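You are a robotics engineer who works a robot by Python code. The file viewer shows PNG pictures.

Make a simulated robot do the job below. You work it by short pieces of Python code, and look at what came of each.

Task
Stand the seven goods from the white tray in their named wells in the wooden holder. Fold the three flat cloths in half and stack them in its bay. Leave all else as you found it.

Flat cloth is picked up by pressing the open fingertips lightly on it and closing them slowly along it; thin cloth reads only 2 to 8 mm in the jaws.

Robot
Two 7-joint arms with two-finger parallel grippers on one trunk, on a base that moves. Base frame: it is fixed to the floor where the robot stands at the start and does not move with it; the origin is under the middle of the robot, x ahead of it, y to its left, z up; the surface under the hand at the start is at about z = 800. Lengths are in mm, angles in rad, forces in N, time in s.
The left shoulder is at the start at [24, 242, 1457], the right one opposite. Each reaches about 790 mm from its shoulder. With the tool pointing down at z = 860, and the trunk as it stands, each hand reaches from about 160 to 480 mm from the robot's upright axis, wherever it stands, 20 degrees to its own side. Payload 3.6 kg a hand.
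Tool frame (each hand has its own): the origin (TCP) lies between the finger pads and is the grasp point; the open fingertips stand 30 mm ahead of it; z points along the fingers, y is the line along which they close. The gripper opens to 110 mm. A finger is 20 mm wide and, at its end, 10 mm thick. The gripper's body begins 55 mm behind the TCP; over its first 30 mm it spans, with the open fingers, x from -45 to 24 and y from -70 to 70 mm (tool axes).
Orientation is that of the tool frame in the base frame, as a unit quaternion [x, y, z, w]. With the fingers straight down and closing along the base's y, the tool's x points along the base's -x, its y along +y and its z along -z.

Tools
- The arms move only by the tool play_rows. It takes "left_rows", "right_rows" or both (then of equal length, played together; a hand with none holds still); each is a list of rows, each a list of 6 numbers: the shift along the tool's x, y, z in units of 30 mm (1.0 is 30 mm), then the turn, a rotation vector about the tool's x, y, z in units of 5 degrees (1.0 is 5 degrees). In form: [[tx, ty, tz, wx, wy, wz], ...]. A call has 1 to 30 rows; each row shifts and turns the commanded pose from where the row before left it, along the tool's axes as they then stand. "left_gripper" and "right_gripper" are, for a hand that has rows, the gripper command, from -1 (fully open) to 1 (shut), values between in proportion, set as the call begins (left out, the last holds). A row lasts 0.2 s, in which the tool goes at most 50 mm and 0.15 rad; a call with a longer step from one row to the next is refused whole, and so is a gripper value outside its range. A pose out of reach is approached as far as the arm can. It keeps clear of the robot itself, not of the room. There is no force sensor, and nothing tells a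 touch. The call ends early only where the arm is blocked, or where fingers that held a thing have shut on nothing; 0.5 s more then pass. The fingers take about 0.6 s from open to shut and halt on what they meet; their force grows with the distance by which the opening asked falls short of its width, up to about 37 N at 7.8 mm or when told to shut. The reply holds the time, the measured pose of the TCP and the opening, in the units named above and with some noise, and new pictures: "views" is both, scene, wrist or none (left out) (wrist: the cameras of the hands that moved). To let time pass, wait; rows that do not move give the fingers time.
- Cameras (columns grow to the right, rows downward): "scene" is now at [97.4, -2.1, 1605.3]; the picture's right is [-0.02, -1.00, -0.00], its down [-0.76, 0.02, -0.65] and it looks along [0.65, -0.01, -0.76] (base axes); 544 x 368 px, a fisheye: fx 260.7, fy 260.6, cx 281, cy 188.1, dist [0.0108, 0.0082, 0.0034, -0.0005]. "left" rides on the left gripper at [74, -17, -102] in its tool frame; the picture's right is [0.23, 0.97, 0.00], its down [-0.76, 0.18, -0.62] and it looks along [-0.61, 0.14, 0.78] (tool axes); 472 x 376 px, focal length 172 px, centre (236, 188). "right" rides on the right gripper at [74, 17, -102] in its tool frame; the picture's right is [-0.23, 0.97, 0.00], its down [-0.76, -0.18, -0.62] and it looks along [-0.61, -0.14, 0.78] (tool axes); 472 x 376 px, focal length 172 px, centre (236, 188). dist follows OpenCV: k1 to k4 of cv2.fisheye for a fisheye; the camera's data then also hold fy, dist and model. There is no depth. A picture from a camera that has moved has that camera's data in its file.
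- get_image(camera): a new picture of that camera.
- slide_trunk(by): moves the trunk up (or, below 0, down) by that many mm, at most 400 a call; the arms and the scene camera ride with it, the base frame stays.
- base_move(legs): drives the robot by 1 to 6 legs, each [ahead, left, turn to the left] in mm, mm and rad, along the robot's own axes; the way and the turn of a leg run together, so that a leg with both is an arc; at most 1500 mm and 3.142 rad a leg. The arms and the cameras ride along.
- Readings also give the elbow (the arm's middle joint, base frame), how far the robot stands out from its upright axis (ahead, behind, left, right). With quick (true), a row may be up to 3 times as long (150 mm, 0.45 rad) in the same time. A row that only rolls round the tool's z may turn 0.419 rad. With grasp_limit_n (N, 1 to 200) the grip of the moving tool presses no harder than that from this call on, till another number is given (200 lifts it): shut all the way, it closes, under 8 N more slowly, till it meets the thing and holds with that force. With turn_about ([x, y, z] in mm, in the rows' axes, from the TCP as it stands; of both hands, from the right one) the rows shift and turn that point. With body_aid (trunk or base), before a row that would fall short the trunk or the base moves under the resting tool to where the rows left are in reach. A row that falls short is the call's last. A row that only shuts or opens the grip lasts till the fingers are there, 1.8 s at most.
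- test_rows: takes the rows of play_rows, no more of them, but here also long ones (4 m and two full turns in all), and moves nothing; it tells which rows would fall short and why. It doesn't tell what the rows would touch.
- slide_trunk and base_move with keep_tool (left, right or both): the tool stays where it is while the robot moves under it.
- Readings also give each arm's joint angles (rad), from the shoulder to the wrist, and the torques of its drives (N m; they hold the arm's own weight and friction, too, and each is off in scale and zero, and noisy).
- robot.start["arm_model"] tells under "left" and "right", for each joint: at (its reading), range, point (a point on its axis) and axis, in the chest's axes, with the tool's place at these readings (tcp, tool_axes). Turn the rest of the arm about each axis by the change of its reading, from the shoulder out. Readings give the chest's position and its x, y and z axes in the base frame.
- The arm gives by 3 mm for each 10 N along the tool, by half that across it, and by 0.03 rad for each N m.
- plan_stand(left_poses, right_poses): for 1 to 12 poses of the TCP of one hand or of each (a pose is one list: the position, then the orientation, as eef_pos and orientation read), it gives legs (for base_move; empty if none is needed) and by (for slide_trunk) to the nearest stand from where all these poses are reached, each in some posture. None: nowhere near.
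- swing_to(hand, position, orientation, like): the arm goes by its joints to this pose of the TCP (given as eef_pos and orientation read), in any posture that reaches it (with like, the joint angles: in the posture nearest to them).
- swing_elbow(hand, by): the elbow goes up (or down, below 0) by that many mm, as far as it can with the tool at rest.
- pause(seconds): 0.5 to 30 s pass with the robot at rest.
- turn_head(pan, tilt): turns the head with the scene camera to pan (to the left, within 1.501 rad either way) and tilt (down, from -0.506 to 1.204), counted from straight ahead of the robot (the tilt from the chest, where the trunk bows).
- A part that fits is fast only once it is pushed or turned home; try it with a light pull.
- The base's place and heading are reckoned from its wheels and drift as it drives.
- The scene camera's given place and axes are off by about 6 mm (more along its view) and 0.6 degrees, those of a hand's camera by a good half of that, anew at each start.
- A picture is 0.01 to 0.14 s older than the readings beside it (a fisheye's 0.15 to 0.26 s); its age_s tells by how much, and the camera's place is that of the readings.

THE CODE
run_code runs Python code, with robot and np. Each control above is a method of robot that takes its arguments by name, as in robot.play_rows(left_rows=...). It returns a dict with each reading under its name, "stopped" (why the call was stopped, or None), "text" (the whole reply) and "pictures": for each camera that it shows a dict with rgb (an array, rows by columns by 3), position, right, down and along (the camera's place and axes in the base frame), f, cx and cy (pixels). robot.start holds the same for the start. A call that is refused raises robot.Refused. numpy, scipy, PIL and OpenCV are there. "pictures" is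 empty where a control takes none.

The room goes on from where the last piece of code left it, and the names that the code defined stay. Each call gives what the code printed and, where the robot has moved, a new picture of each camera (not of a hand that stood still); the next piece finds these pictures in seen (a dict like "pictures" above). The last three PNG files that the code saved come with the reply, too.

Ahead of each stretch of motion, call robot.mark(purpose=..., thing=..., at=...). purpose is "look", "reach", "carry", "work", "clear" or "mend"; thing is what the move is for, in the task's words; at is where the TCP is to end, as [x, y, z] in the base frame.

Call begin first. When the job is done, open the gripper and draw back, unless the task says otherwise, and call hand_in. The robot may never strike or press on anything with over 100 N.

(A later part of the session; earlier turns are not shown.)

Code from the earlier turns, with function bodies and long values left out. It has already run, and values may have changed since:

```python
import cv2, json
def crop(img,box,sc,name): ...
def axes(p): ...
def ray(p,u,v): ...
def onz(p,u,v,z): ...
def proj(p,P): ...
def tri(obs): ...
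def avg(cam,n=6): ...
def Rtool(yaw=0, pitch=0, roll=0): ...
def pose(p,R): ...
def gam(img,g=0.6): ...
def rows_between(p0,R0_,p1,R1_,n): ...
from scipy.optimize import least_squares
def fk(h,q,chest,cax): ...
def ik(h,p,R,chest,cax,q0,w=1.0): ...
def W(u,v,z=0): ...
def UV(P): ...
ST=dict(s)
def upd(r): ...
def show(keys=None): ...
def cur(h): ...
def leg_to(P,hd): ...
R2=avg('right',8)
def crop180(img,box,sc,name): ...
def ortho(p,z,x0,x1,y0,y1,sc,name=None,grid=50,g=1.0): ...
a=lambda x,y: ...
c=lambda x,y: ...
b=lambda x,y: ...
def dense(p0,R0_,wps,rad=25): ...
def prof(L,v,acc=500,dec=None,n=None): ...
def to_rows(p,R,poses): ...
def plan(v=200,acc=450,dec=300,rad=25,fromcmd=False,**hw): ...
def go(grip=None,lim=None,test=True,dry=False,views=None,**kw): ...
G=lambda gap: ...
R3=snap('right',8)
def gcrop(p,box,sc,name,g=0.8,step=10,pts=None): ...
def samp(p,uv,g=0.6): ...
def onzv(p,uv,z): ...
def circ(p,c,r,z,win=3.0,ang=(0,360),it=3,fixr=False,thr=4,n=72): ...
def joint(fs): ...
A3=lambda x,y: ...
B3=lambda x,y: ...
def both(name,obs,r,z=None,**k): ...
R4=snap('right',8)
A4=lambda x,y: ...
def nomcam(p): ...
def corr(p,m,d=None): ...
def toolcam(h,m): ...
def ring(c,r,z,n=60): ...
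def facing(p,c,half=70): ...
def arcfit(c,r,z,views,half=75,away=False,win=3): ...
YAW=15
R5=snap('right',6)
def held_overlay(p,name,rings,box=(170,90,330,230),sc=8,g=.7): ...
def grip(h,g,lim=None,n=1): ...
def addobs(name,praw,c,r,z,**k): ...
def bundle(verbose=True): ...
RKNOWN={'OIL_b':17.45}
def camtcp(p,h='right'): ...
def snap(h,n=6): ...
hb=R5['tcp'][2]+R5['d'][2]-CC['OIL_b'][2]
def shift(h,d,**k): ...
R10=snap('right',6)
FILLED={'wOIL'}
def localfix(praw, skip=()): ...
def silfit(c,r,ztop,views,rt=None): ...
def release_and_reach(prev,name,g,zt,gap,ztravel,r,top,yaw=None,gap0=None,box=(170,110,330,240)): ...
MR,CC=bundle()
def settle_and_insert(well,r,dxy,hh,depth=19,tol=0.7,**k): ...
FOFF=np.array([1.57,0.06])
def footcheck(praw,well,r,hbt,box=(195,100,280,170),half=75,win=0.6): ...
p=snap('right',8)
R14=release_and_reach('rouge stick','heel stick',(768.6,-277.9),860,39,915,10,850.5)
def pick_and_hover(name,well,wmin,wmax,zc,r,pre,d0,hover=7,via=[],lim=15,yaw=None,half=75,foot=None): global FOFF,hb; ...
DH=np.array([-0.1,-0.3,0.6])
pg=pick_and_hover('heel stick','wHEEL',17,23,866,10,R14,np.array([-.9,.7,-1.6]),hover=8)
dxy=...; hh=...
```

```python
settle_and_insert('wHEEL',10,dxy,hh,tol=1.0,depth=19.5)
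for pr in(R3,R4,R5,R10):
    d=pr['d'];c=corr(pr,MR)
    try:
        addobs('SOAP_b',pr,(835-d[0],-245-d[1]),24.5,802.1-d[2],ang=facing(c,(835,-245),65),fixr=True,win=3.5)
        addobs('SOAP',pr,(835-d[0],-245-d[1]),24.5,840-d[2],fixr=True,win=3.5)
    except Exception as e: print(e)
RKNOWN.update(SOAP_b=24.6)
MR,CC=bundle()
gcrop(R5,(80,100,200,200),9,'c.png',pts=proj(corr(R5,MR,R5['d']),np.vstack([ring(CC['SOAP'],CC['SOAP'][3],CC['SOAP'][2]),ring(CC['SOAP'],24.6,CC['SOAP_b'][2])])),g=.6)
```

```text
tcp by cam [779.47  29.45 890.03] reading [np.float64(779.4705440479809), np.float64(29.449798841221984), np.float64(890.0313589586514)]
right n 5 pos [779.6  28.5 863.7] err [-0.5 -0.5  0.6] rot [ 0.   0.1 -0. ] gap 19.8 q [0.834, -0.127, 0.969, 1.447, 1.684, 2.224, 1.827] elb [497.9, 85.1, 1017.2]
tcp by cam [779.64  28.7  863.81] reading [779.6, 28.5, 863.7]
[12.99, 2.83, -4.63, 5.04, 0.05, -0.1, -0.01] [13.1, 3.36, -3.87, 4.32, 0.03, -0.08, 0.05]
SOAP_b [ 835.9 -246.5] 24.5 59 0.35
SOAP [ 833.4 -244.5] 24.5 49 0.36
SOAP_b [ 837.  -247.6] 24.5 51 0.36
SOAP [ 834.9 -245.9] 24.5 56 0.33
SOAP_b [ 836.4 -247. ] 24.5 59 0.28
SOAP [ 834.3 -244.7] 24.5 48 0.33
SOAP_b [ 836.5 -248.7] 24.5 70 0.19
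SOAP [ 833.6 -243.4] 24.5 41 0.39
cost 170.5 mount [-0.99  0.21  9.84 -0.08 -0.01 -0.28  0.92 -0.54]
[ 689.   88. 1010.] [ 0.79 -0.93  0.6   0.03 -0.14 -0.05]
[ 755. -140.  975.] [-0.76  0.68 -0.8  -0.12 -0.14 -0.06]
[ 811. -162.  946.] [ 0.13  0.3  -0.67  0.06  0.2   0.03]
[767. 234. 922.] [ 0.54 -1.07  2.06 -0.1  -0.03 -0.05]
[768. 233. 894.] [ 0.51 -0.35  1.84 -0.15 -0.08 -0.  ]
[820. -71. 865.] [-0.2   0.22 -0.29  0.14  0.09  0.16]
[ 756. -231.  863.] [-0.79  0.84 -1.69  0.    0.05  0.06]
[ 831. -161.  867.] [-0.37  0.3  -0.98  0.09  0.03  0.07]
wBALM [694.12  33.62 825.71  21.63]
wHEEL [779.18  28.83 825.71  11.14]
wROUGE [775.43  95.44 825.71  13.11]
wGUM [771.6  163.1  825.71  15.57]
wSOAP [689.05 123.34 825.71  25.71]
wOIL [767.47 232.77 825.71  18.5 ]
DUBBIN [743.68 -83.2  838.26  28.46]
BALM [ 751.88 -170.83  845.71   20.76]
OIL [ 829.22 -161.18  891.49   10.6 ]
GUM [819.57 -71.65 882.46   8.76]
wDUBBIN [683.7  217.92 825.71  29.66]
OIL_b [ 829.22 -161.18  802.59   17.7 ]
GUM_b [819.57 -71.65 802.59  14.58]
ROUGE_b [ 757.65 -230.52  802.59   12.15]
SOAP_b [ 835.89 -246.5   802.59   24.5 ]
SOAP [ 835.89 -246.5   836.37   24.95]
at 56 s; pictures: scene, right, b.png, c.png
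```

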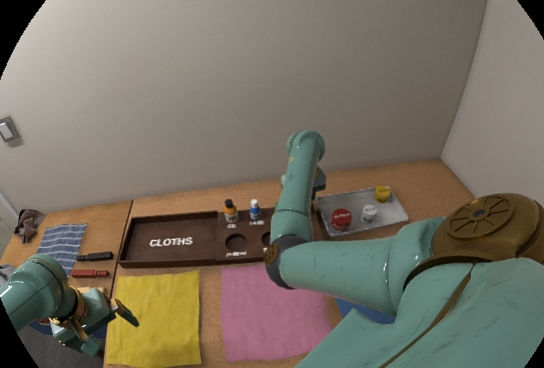

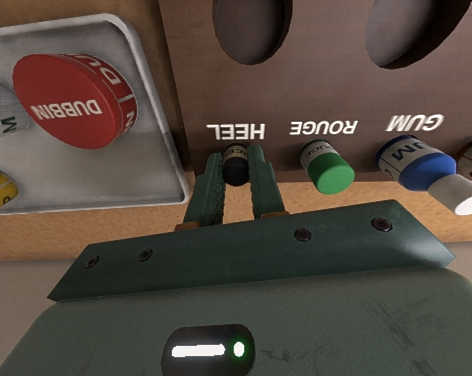

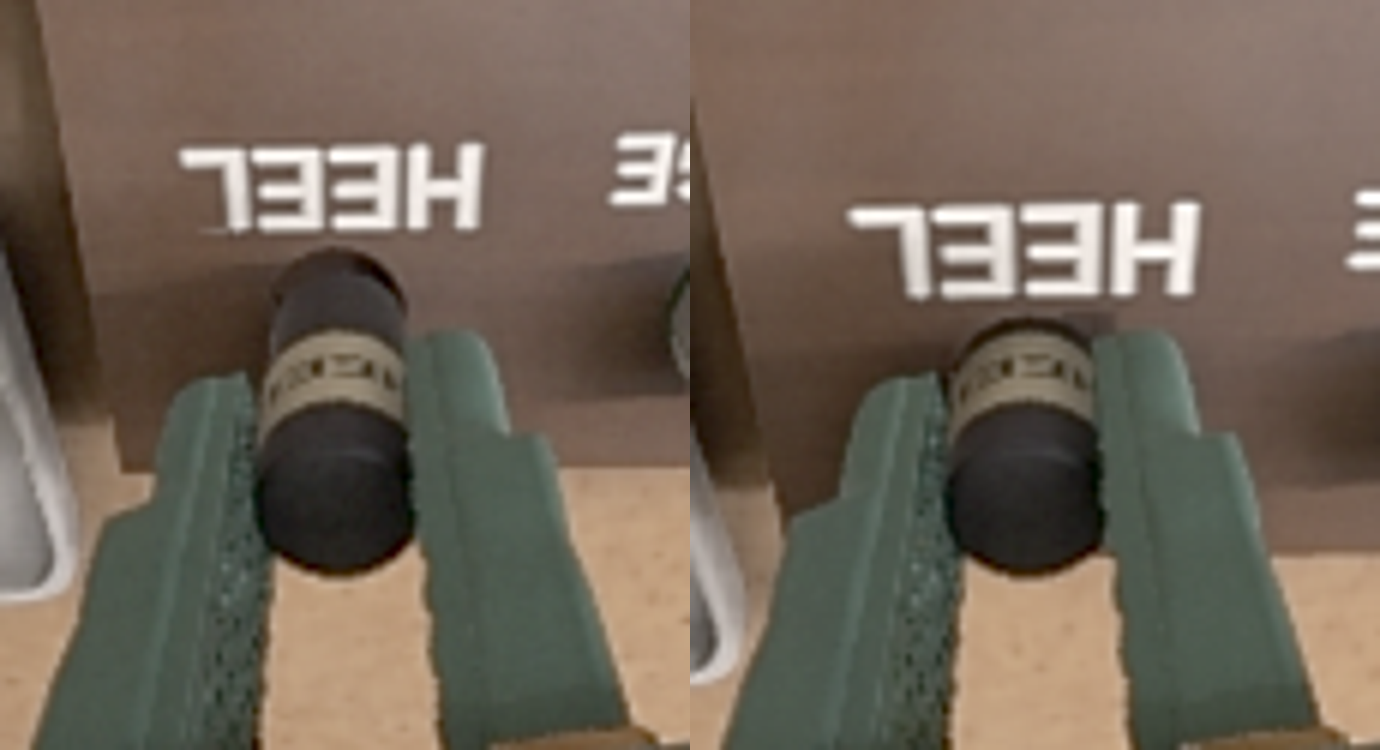

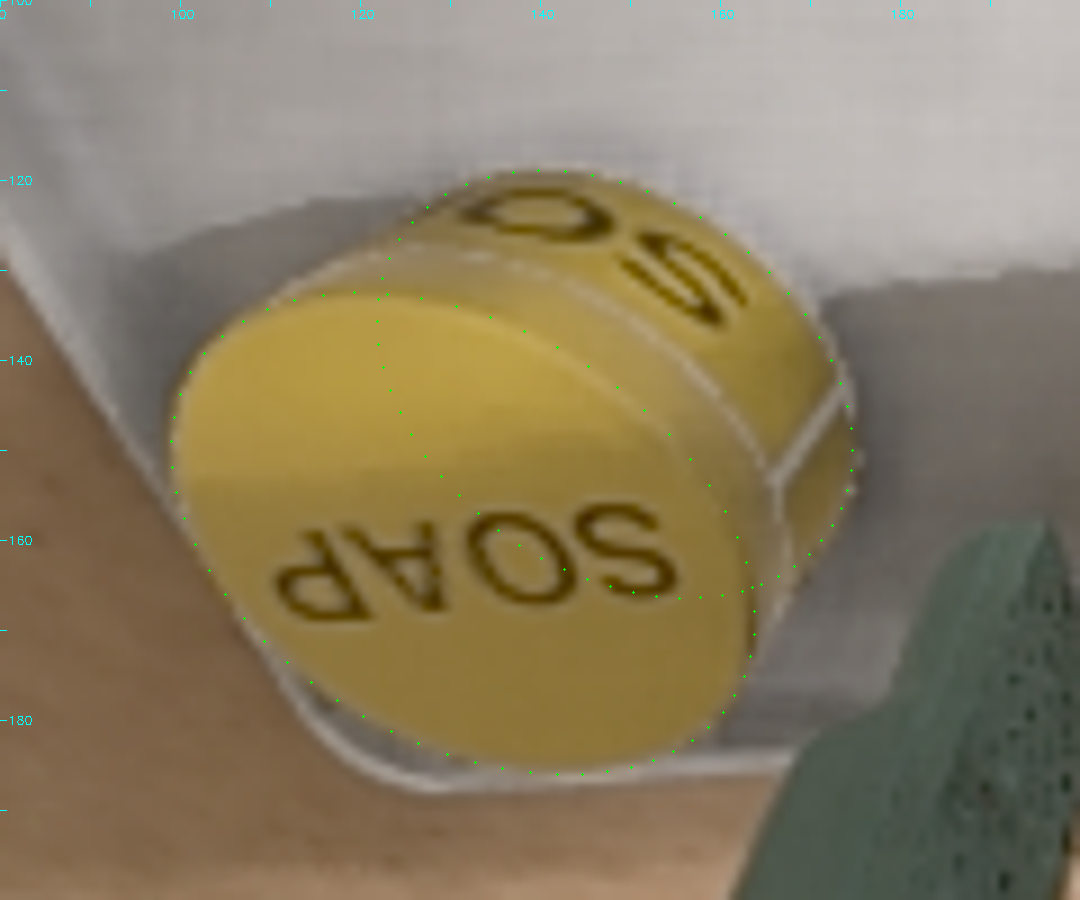

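```python
FILLED.add('wHEEL');DT=np.array([-0.6,0.5,-0.8])
R16=release_and_reach('heel stick','dubbin tin',CC['DUBBIN'][:2],855.5,76,905,28.5,838,gap0=36,box=(160,90,330,220))
```

```text
gap 109.8 35.7 t 56.9
right n 9 pos [744.4 -84.2 855.7] err [ 0.1 -0.5  0.2] rot [-0.1  0.1  0.2] gap 75.6 q [0.745, -0.066, 1.161, 1.651, 1.665, 2.307, 1.473] elb [494.1, 52.1, 994.9]
tcp by cam [744.3  -84.07 855.35] reading [744.4, -84.2, 855.7]
foot rel tcp [0.8 0.1] 44
at 59 s; pictures: scene, right, a.png
```

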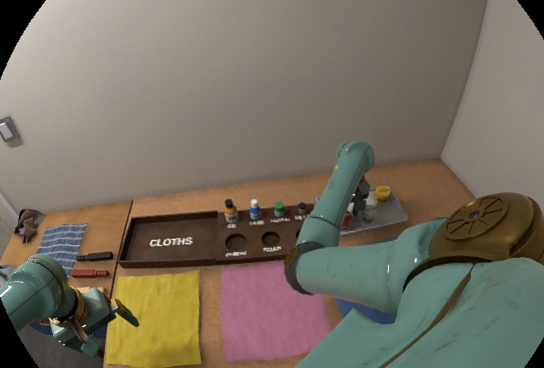

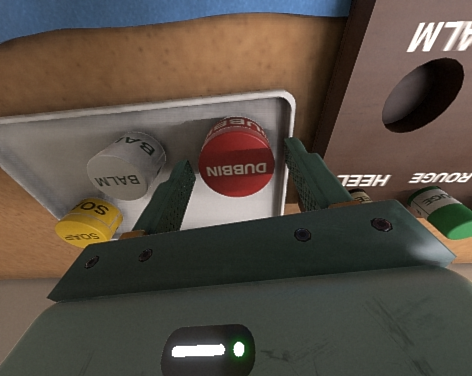

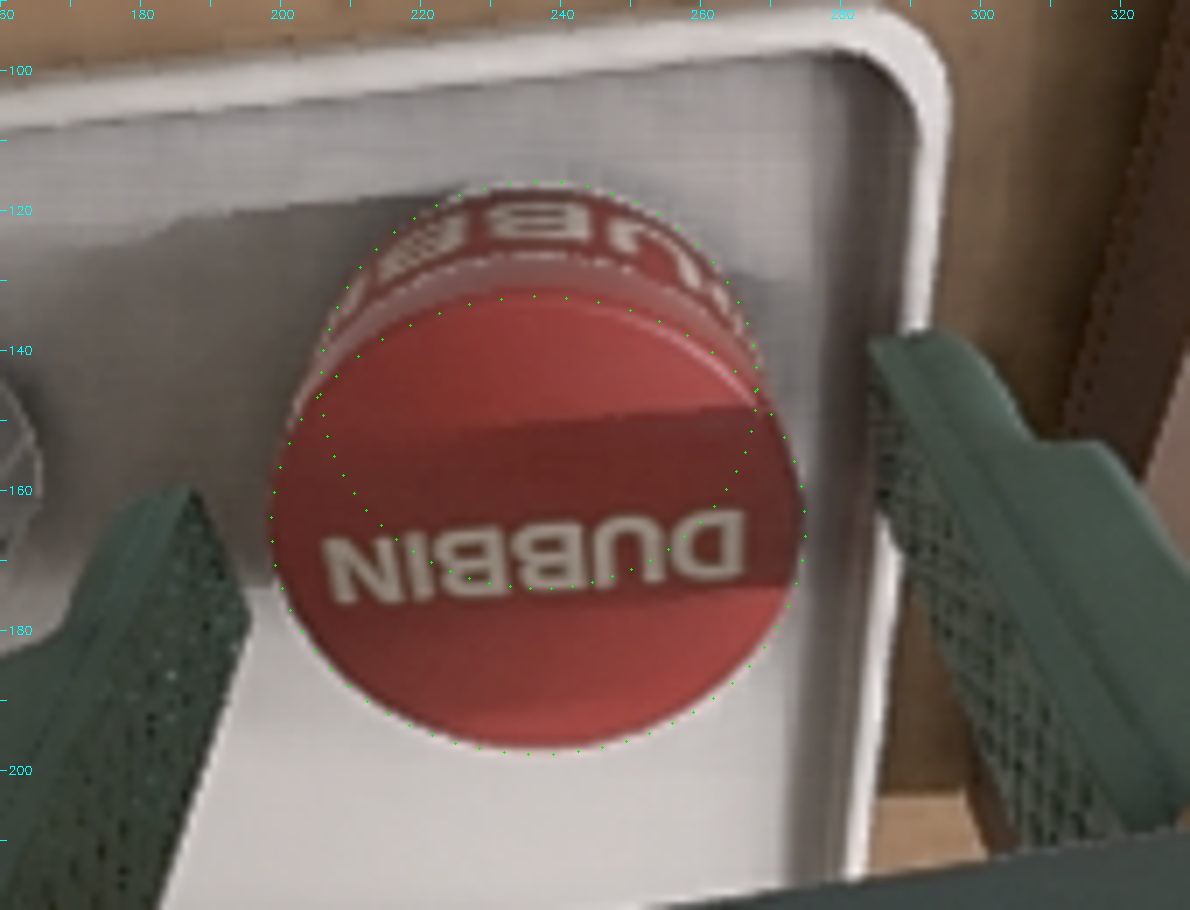

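```python
addobs('DUBBIN',R16,CC['DUBBIN'],28.4,839);addobs('wBALM',R16,CC['wBALM'],21.6,826.3);addobs('BALM',R16,CC['BALM'],20.8,846.6)
MR,CC=bundle(verbose=False);print(R16['d'],CC['DUBBIN'],CC['OIL_b'],CC['wDUBBIN'])
DH=np.array([0.0,-0.5,1.5])
p0=cur('right')[0]
t=go(right=[((p0[0],p0[1],905),None),((700,-10,905),None),((684,218,905),None),((684,218,857),None)],dry=True)
```

```text
DUBBIN [743.7 -84. ] 28.51 68 0.27
wBALM [694.7  32.8] 21.7 72 0.12
BALM [ 752.7 -171.7] 20.59 58 0.36
[-0.40810637  0.66411312 -0.66070675  0.05783369  0.00337562 -0.04169455] [743.65903287 -83.2891287  838.25801517  28.49254971] [ 829.24542602 -161.26220071  802.7679384    17.69678088] [683.73528154 217.76288871 825.83408599  29.64271556]
TEST 13 every row is in reach
at 59 s; pictures: scene
```

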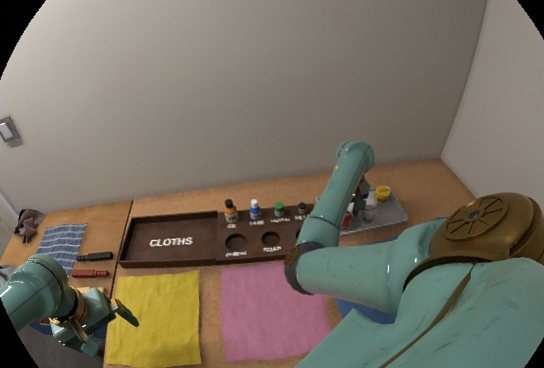

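```python
d0=R16['d'][:3]
pg=pick_and_hover('dubbin tin','wDUBBIN',53,60,850,28.5,R16,d0,hover=9,via=[(700,-10)],lim=20,foot=CC['DUBBIN'][:2]-d0[:2])
if pg is not None:
    R17=snap('right',8);dxy,hh=footcheck(R17,'wDUBBIN',28.5,hb,box=(185,95,290,205))
    c=corr(R17,MR,R17['d']);t=R17['tcp']+R17['d'][:3];q=circ(c,t,28.5,t[2]-hb+CC['DUBBIN'][2]-CC['OIL_b'][2],win=2);print('lid rel tcp',q['c']-t[:2],q['r'],q['n'])
```

```text
gap 109.8 56.6 t 60.2
tcp by cam [744.23 -84.03 855.5 ] reading [744.4, -84.0, 855.8]
foot in tool [5.000e-02 2.100e-01 5.207e+01]
right n 13 pos [683.4 218.4 885.3] err [-0.4  0.1 -0.1] rot [-0.1 -0.4 -0.1] gap 56.6 q [0.621, -0.192, 0.216, 1.515, 1.772, 2.606, 2.279] elb [440.0, 86.2, 986.0]
tcp by cam [683.38 218.4  885.19] reading [683.4, 218.4, 885.3]
wells used ['wBALM', 'wSOAP'] d [ 1.09 -0.45  2.12 -0.03 -0.07  0.01] cost 3.2
foot fit rel tcp [0.56 0.12] 72 prior [-0.05 -0.01]
foot [685.03 218.07] well [683.74 217.76] [683.36 217.75] need [-1.48 -0.31] height 9.4
lid rel tcp [0.56805237 0.2248224 ] 28.812219624761454 55
at 64 s; pictures: scene, right, a.png
```

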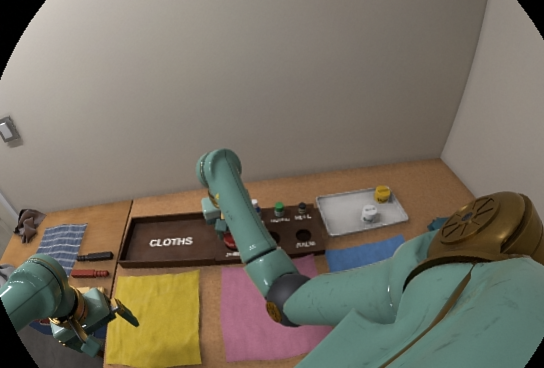

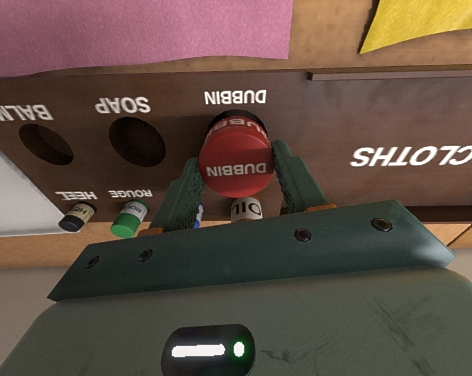

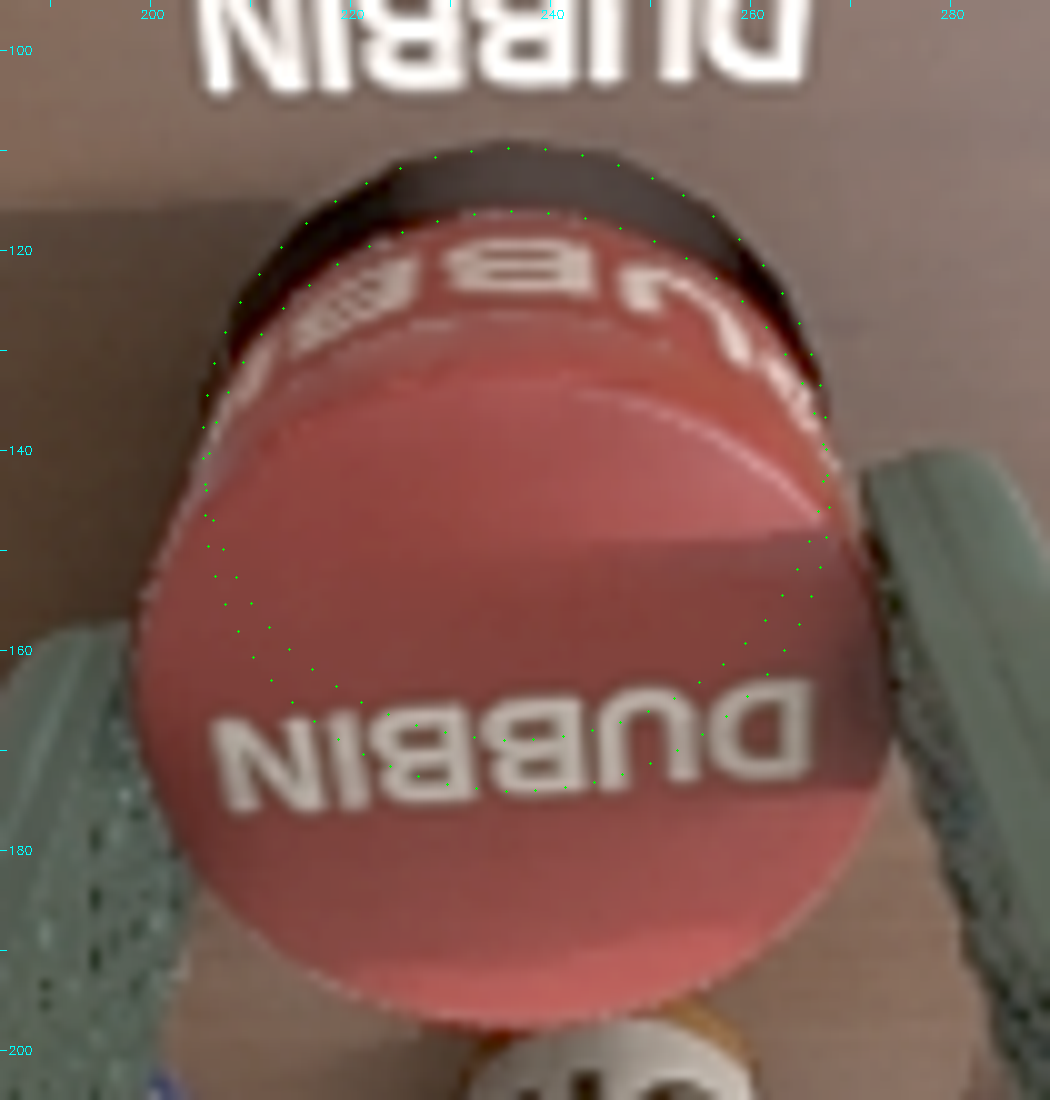

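```python
FOFF=np.array([0.5,0.12]);DH=np.array([0.7,-0.45,1.8])
settle_and_insert('wDUBBIN',28.5,dxy,hh,depth=19,box=(185,95,290,205))
```

```text
right n 2 pos [682.2 218.2 880.3] err [0.3 0.1 0. ] rot [-0.1 -0.1  0. ] gap 56.6 q [0.614, -0.199, 0.222, 1.511, 1.792, 2.574, 2.304] elb [438.0, 86.0, 985.1]
tcp by cam [682.03 218.19 880.25] reading [682.2, 218.2, 880.3]
wells used ['wBALM', 'wSOAP'] d [ 0.9  -0.75  1.94  0.   -0.02 -0.03] cost 2.1
foot fit rel tcp [0.59 0.17] 71 prior [0.5  0.12]
foot [683.52 217.61] well [683.74 217.76] [683.48 217.93] need [0.08 0.23] height 4.3
right n 5 pos [682.5 218.6 857.8] err [0.4 0.2 0.8] rot [-0.1 -0.1  0. ] gap 56.6 q [0.6, -0.216, 0.255, 1.461, 1.89, 2.417, 2.41] elb [431.8, 87.0, 983.0]
tcp by cam [682.4  218.75 858.01] reading [682.5, 218.6, 857.8]
[13.45, -0.5, -1.8, 5.65, -0.11, 0.0, -0.07] [12.46, -1.76, -2.04, 5.42, 0.09, -0.03, 0.03]
at 66 s; pictures: scene, right, a.png, b.png
```

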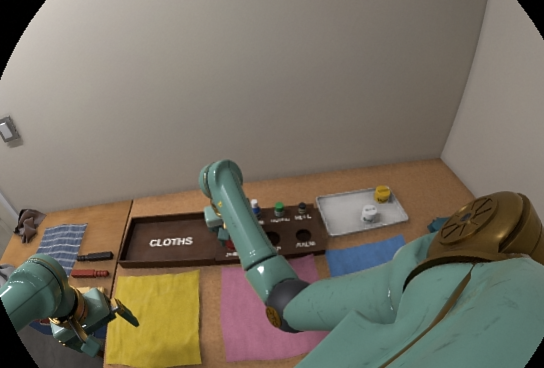

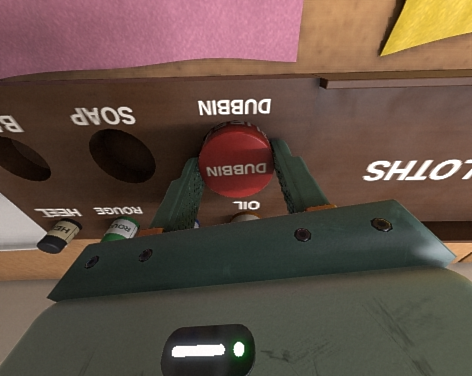

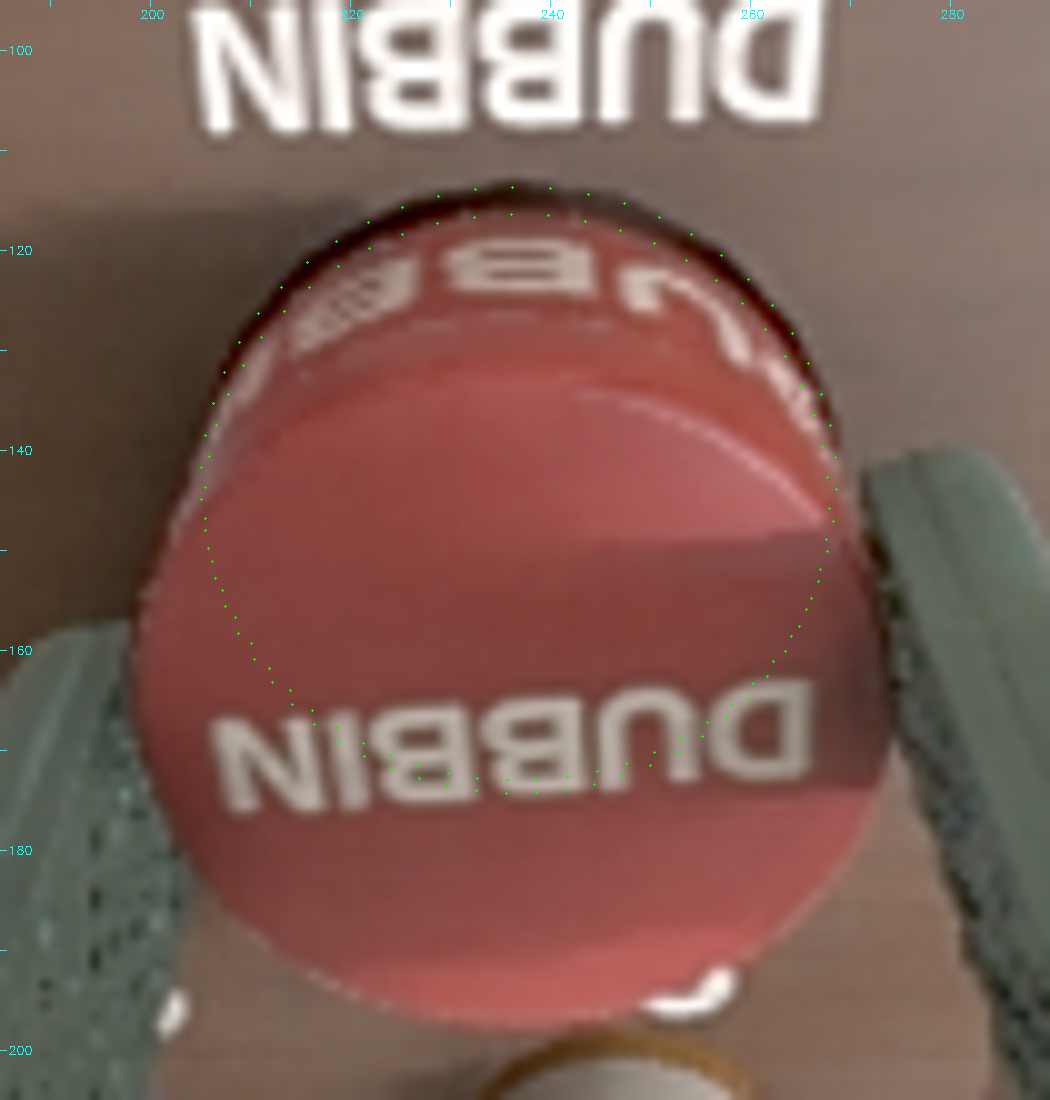

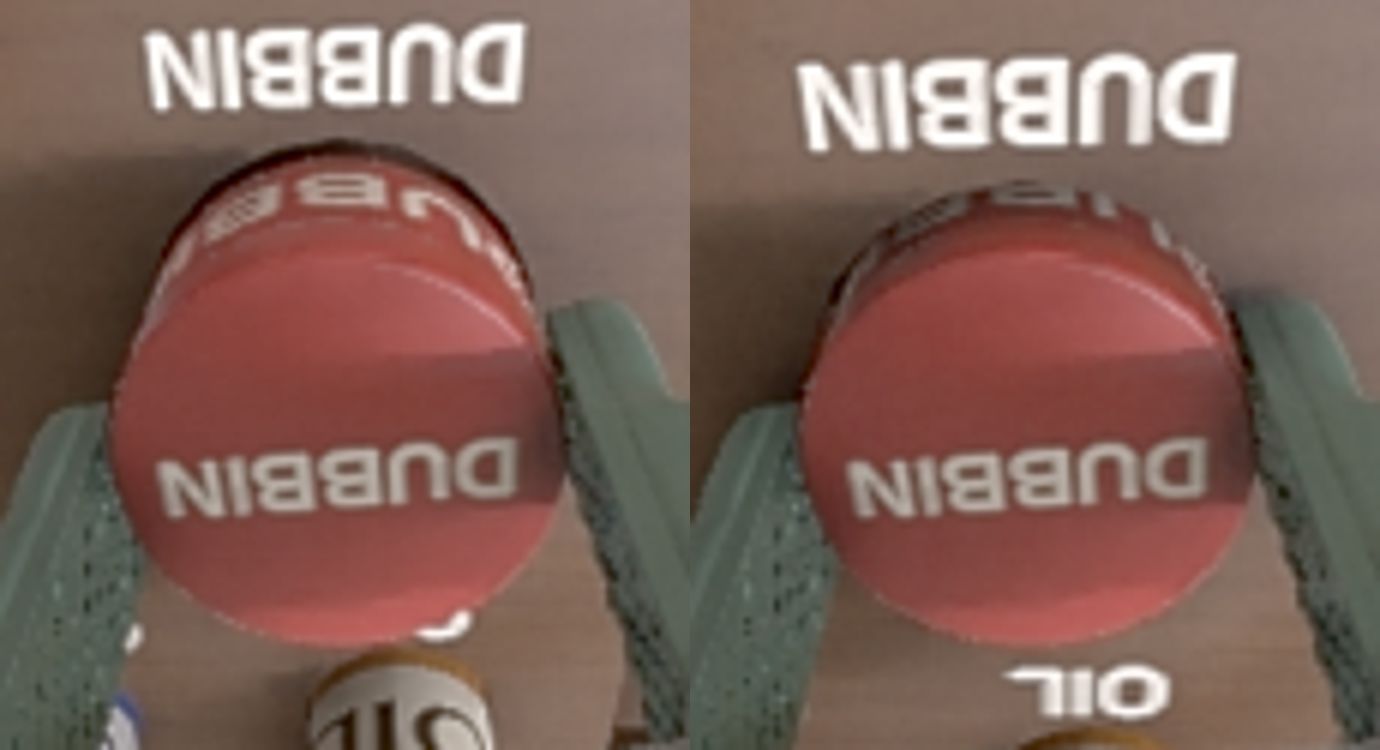

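```python
FILLED.add('wDUBBIN');DT=np.array([-0.5,0.5,-1.3])
R18=release_and_reach('dubbin tin','soap tin',CC['SOAP'][:2],855.7,68,922,24.5,836.4,box=(160,90,330,220))
addobs('SOAP',R18,CC['SOAP'][:2]-DT[:2],24.6,837.7);addobs('BALM',R18,CC['BALM'][:2]-DT[:2],20.8,847)
MR,CC=bundle(verbose=False);print(R18['d'],CC['SOAP'],CC['OIL_b'],CC['wSOAP'])
```

```text
gap 109.8 67.6 t 66.4
right n 18 pos [ 836.8 -247.   853.6] err [ 0.4  0.1 -2.1] rot [ 0.1  0.2 -0.2] gap 67.6 q [0.869, 0.525, 1.314, 0.904, 1.885, 1.957, 1.614] elb [593.9, -91.1, 1060.0]
tcp by cam [ 836.58 -246.82  853.74] reading [836.8, -247.0, 853.6]
foot rel tcp [ 0.2 -0.7] 51
SOAP [ 836.6 -247.1] 25.13 64 0.28
BALM [ 752.4 -171.4] 20.4 38 0.16
[ 0.02161258  0.39363737 -1.3406282   0.09288108  0.11021433 -0.07135985] [ 835.96953669 -246.60268104  836.75649533   24.96510758] [ 829.26889564 -161.31605112  802.96569201   17.69820526] [689.10991466 123.15024351 826.00229514  25.70278414]
at 70 s; pictures: scene, right, a.png
```

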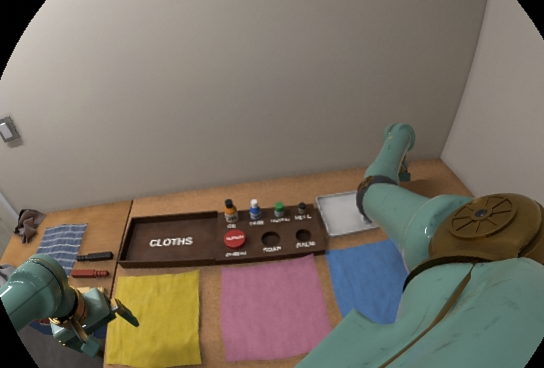

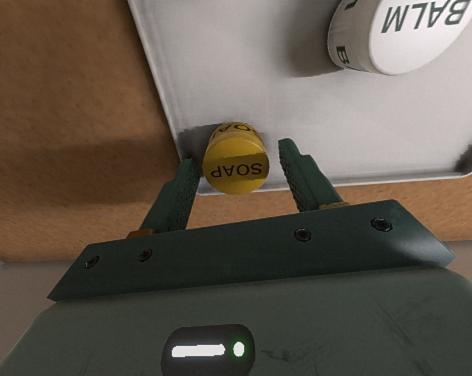

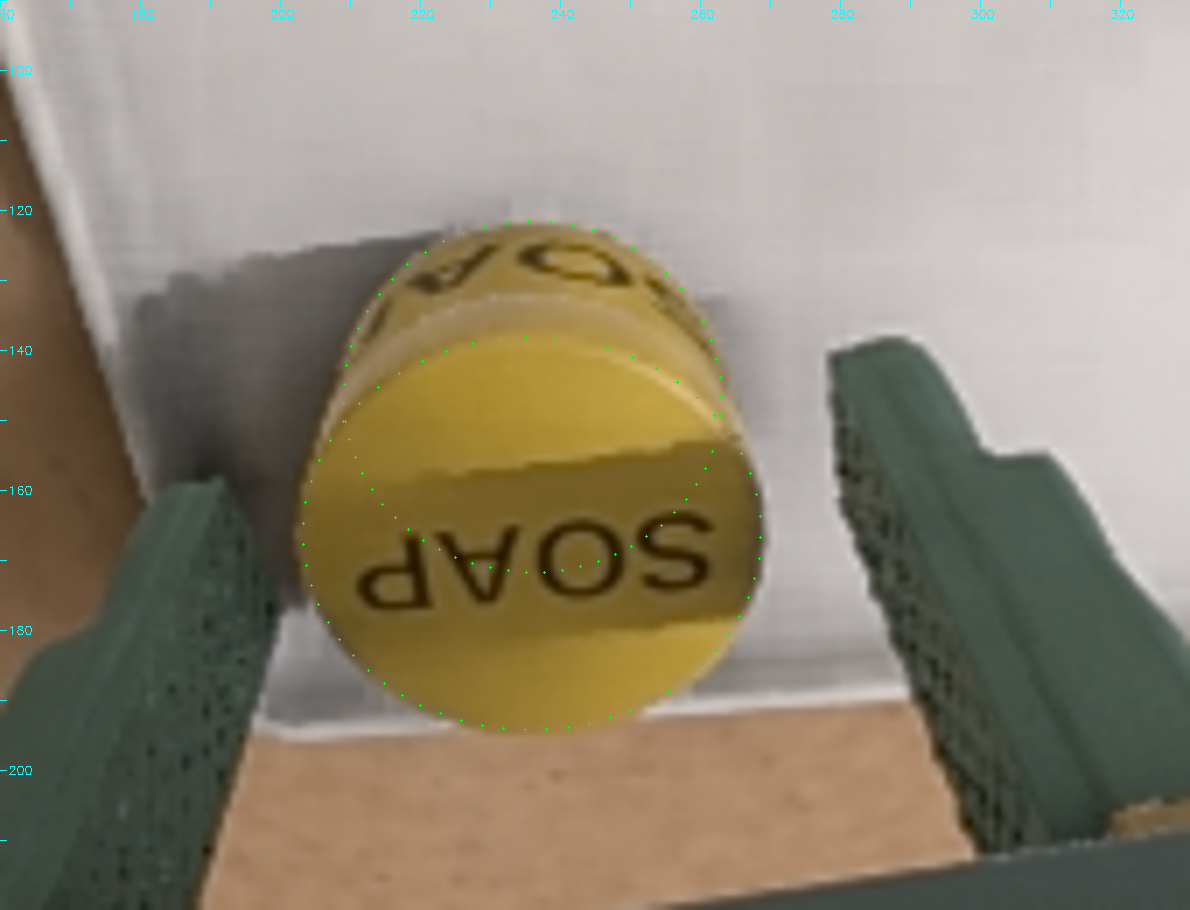

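```python
d0=R18['d'][:3];DH=np.array([0.5,-0.6,1.3])
pg=pick_and_hover('soap tin','wSOAP',45,53,866,24.6,R18,d0,hover=8,via=[(715,-20)],lim=20,foot=CC['SOAP'][:2]-d0[:2]+[.3,0])
def lidcheck(p,name,r):
    c=corr(p,MR,p['d']);t=p['tcp']+p['d'][:3];q=circ(c,t,r,t[2]-hb+CC[name][2]-CC['OIL_b'][2],win=2);print('lid rel tcp',q['c']-t[:2],q['r'],q['n'])
if pg is not None:
    R19=snap('right',8);dxy,hh=footcheck(R19,'wSOAP',24.6,hb,box=(185,95,290,205));lidcheck(R19,'SOAP',24.8)
```

```text
gap 109.8 48.6 t 71.8
tcp by cam [ 836.77 -247.35  854.36] reading [836.9, -247.8, 854.5]
foot in tool [ 0.18  0.22 50.06]
right n 16 pos [687.5 123.1 880.6] err [-1.3 -0.7 -2.2] rot [0.  0.  0.1] gap 48.6 q [1.883, -0.393, 2.454, 1.74, 1.236, 0.881, 2.124] elb [499.0, 197.9, 1279.0]
tcp by cam [687.28 123.26 880.94] reading [687.5, 123.1, 880.6]
wells used ['wBALM'] d [-0.08 -1.36  1.02 -0.01  0.04 -0.03] cost 1.2
foot fit rel tcp [-0.85 -0.23] 70 prior [-0.18 -0.05]
foot [686.35 121.68] well [689.11 123.15] [689.11 123.15] need [2.76 1.47] height 5.9
lid rel tcp [-0.00296646  0.03875126] 25.211647392945103 60
at 76 s; pictures: scene, right, a.png
```

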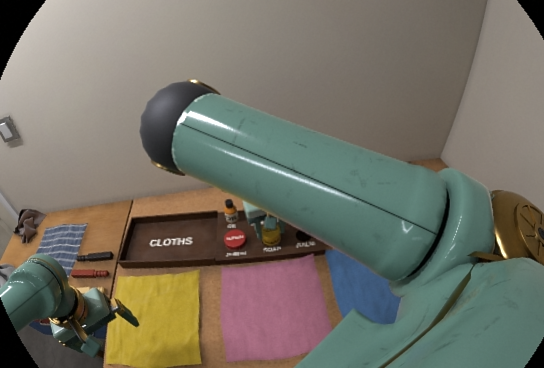

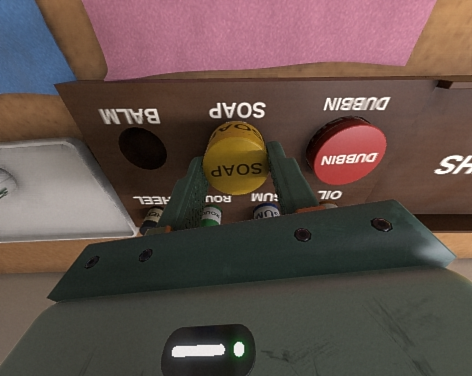

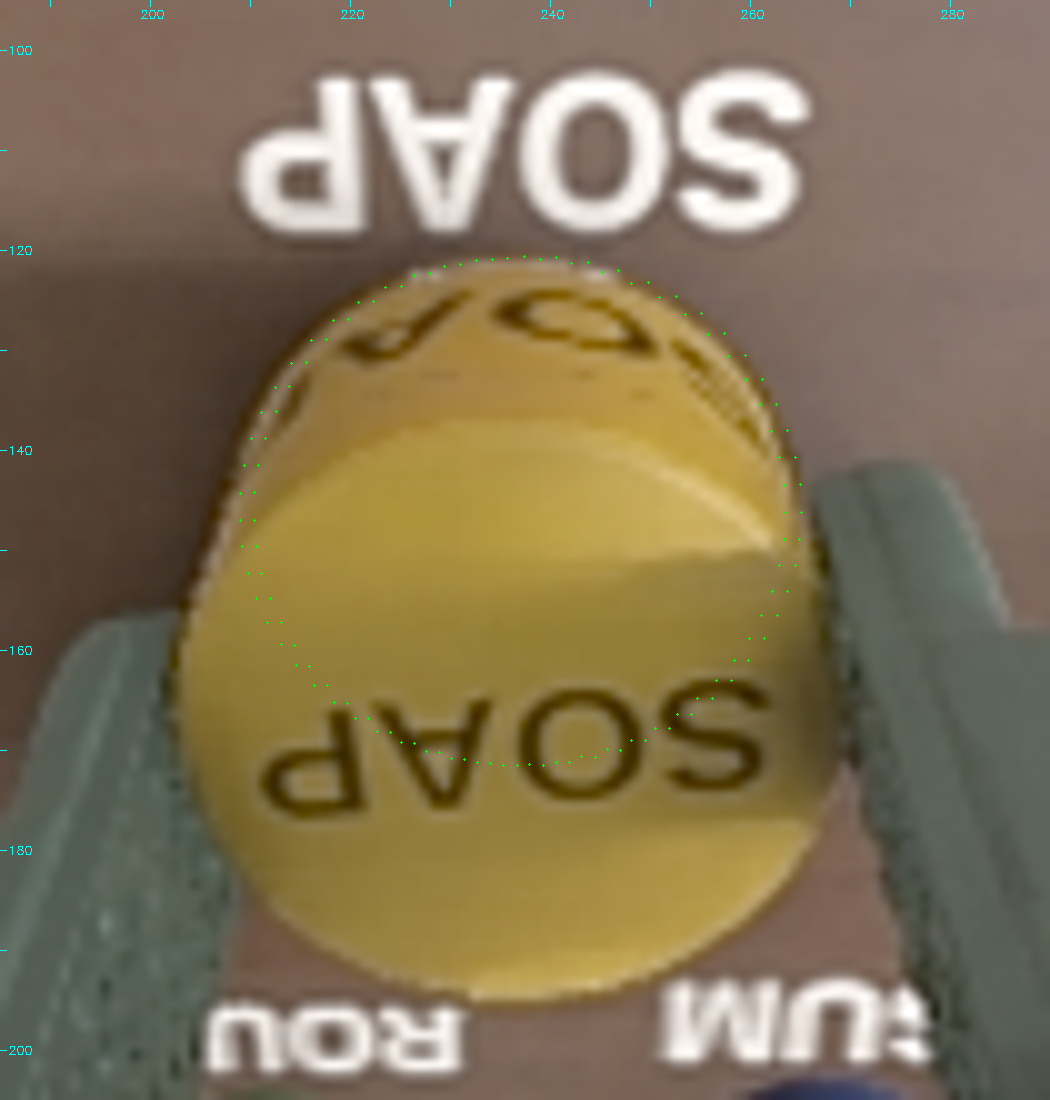

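```python
def white(p,c,hw=(11,32),sc=4):
    im=ortho(p,CC['wBALM'][2],c[0]-hw[0],c[0]+hw[0],c[1]-hw[1],c[1]+hw[1],sc,grid=0).astype(np.float32).min(-1)
    return cv2.GaussianBlur(im,(0,0),3.0)
LAB={'BALM':(662,32),'SOAP':(653,121),'DUBBIN':(643,218)}
ref=corr(R2,MR,R2['d'])
def labelobs(praw,d):
    p=corr(praw,MR,d);out=[]
    for k,c in LAB.items():
        c=np.array(c,float);uv=proj(p,[[c[0],c[1]+s_*26,826] for s_ in(-1,1)])
        if uv.min()<2 or uv[:,0].max()>470: continue
        A=white(ref,c,(8,28));B=white(p,c,(12,32));m=cv2.matchTemplate(B,A,cv2.TM_CCOEFF_NORMED);i,j=np.unravel_index(m.argmax(),m.shape)
        if not(0<i<m.shape[0]-1 and 0<j<m.shape[1]-1): continue
        sub=lambda a,b,c_:0.5*(a-c_)/(a-2*b+c_)
        di=(i+sub(*m[i-1:i+2,j])-16)/4;dj=(j+sub(*m[i,j-1:j+2])-16)/4
        P=np.array([c[0]-di,c[1]-dj,CC['wBALM'][2]]);print(' ',k,round(float(m.max()),2),round(-di,2),round(-dj,2))
        if m.max()>.75: out.append((c,proj(p,P)))
    return out
def localfix(praw,skip=()):
    d0=np.r_[DH,0,0,0];p=corr(praw,MR,d0);fs=[]
    for k in CC:
        if k[0]=='w' and k not in FILLED and k not in skip:
            try:
                q=circ(p,CC[k],CC[k][3],CC[k][2],win=2.5)
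                if q['n']>25 and abs(q['r']-CC[k][3])<.6: fs.append((k,q))
            except Exception as e: pass
    lo=labelobs(praw,d0);z=CC['wBALM'][2]
    def f(d):
        c=corr(praw,MR,d);return np.concatenate([(d-d0)/[1.5,1.5,1.5,.12,.12,.12]]+[(np.linalg.norm(onzv(c,q['uv'],z)[:,:2]-CC[k][:2],axis=1)-CC[k][3])/.3*np.sqrt(6/len(q['uv'])) for k,q in fs]+[(onzv(c,[uv],z)[0,:2]-P)/.25 for P,uv in lo])
    o=least_squares(f,d0);praw['d']=o.x;print('wells used',[k for k,_ in fs],len(lo),'labels; d',np.round(o.x,2),'cost',round(o.cost,1))
print('check on the dubbin view');d_=R17['d'].copy();labelobs(R17,d_)
FOFF=np.array([-0.3,-0.05])
dxy,hh=footcheck(R19,'wSOAP',24.6,hb,box=(185,95,290,205))
ortho(ref,826,620,720,-20,270,4,'b.png',grid=10)
```

```text
check on the dubbin view
  SOAP 0.99 -0.23 -0.44
  DUBBIN 0.96 -0.34 -0.53
  BALM 0.97 0.67 0.54
  SOAP 0.96 1.64 0.76
  DUBBIN 0.96 2.65 1.33
wells used ['wBALM'] 3 labels; d [-0.98 -1.36  1.01 -0.12 -0.    0.34] cost 9.7
foot fit rel tcp [-0.76 -0.  ] 71 prior [-0.3  -0.05]
foot [685.54 121.9 ] well [689.11 123.15] [689.11 123.15] need [3.57 1.25] height 5.9
at 76 s; pictures: a.png, b.png
```

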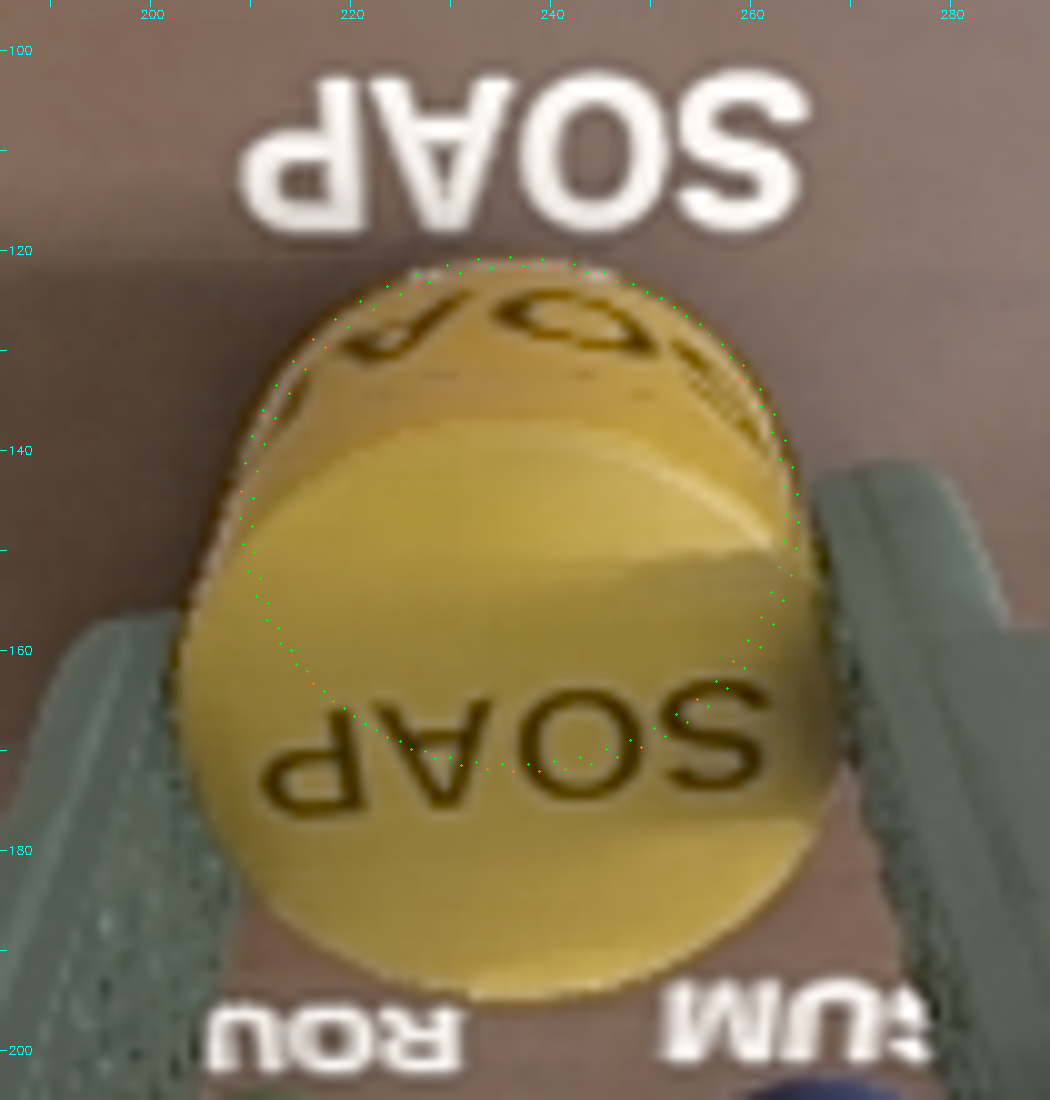

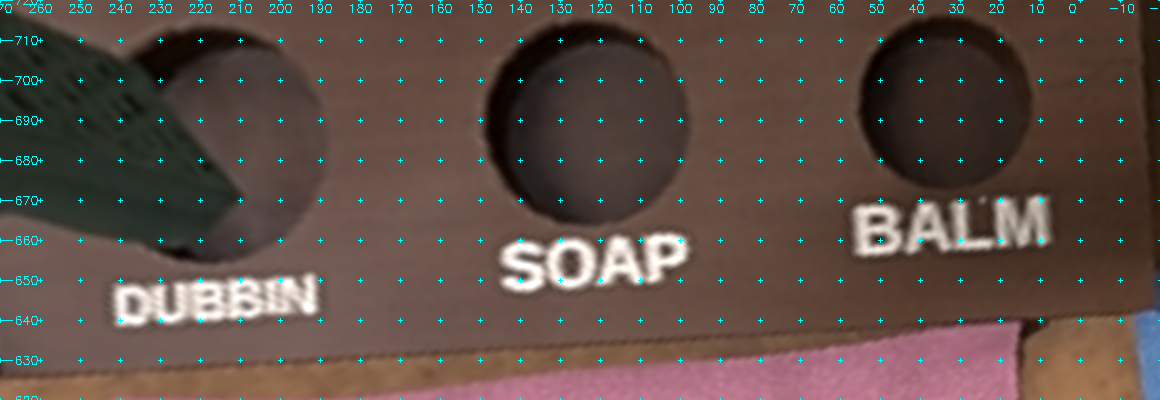

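```python
FOFF=np.array([-0.5,0.0]);DH=np.array([-0.9,-1.3,1.0])
settle_and_insert('wSOAP',24.6,dxy,hh,depth=17.8,box=(185,95,290,205))
```

```text
right n 2 pos [690.4 124.4 879.2] err [-0.5 -0.1 -0.3] rot [-0.1  0.1  0.1] gap 48.6 q [1.874, -0.389, 2.447, 1.721, 1.225, 0.888, 2.136] elb [501.0, 196.9, 1276.1]
tcp by cam [690.47 124.69 879.26] reading [690.4, 124.4, 879.2]
  BALM 0.98 -0.82 0.02
  SOAP 0.97 0.13 0.01
  DUBBIN 0.96 1.13 0.3
wells used ['wBALM'] 3 labels; d [-1.06 -1.34  1.07 -0.1  -0.03  0.34] cost 8.3
foot fit rel tcp [-0.7  -0.04] 72 prior [-0.5  0. ]
foot [688.72 123.32] well [689.11 123.15] [689.22 123.17] need [ 0.45 -0.15] height 4.3
right n 4 pos [691.1 124.7 857.4] err [0.2 0.2 0.2] rot [-0.  -0.1  0.1] gap 48.6 q [1.815, -0.375, 2.447, 1.676, 1.265, 0.864, 2.138] elb [505.8, 195.8, 1259.1]
tcp by cam [690.95 124.82 857.52] reading [691.1, 124.7, 857.4]
[14.82, 0.73, -4.72, -0.81, 0.06, -0.12, -0.04] [14.87, 0.19, -5.11, -1.2, -0.03, -0.12, 0.0]
at 78 s; pictures: scene, right, a.png, b.png
```

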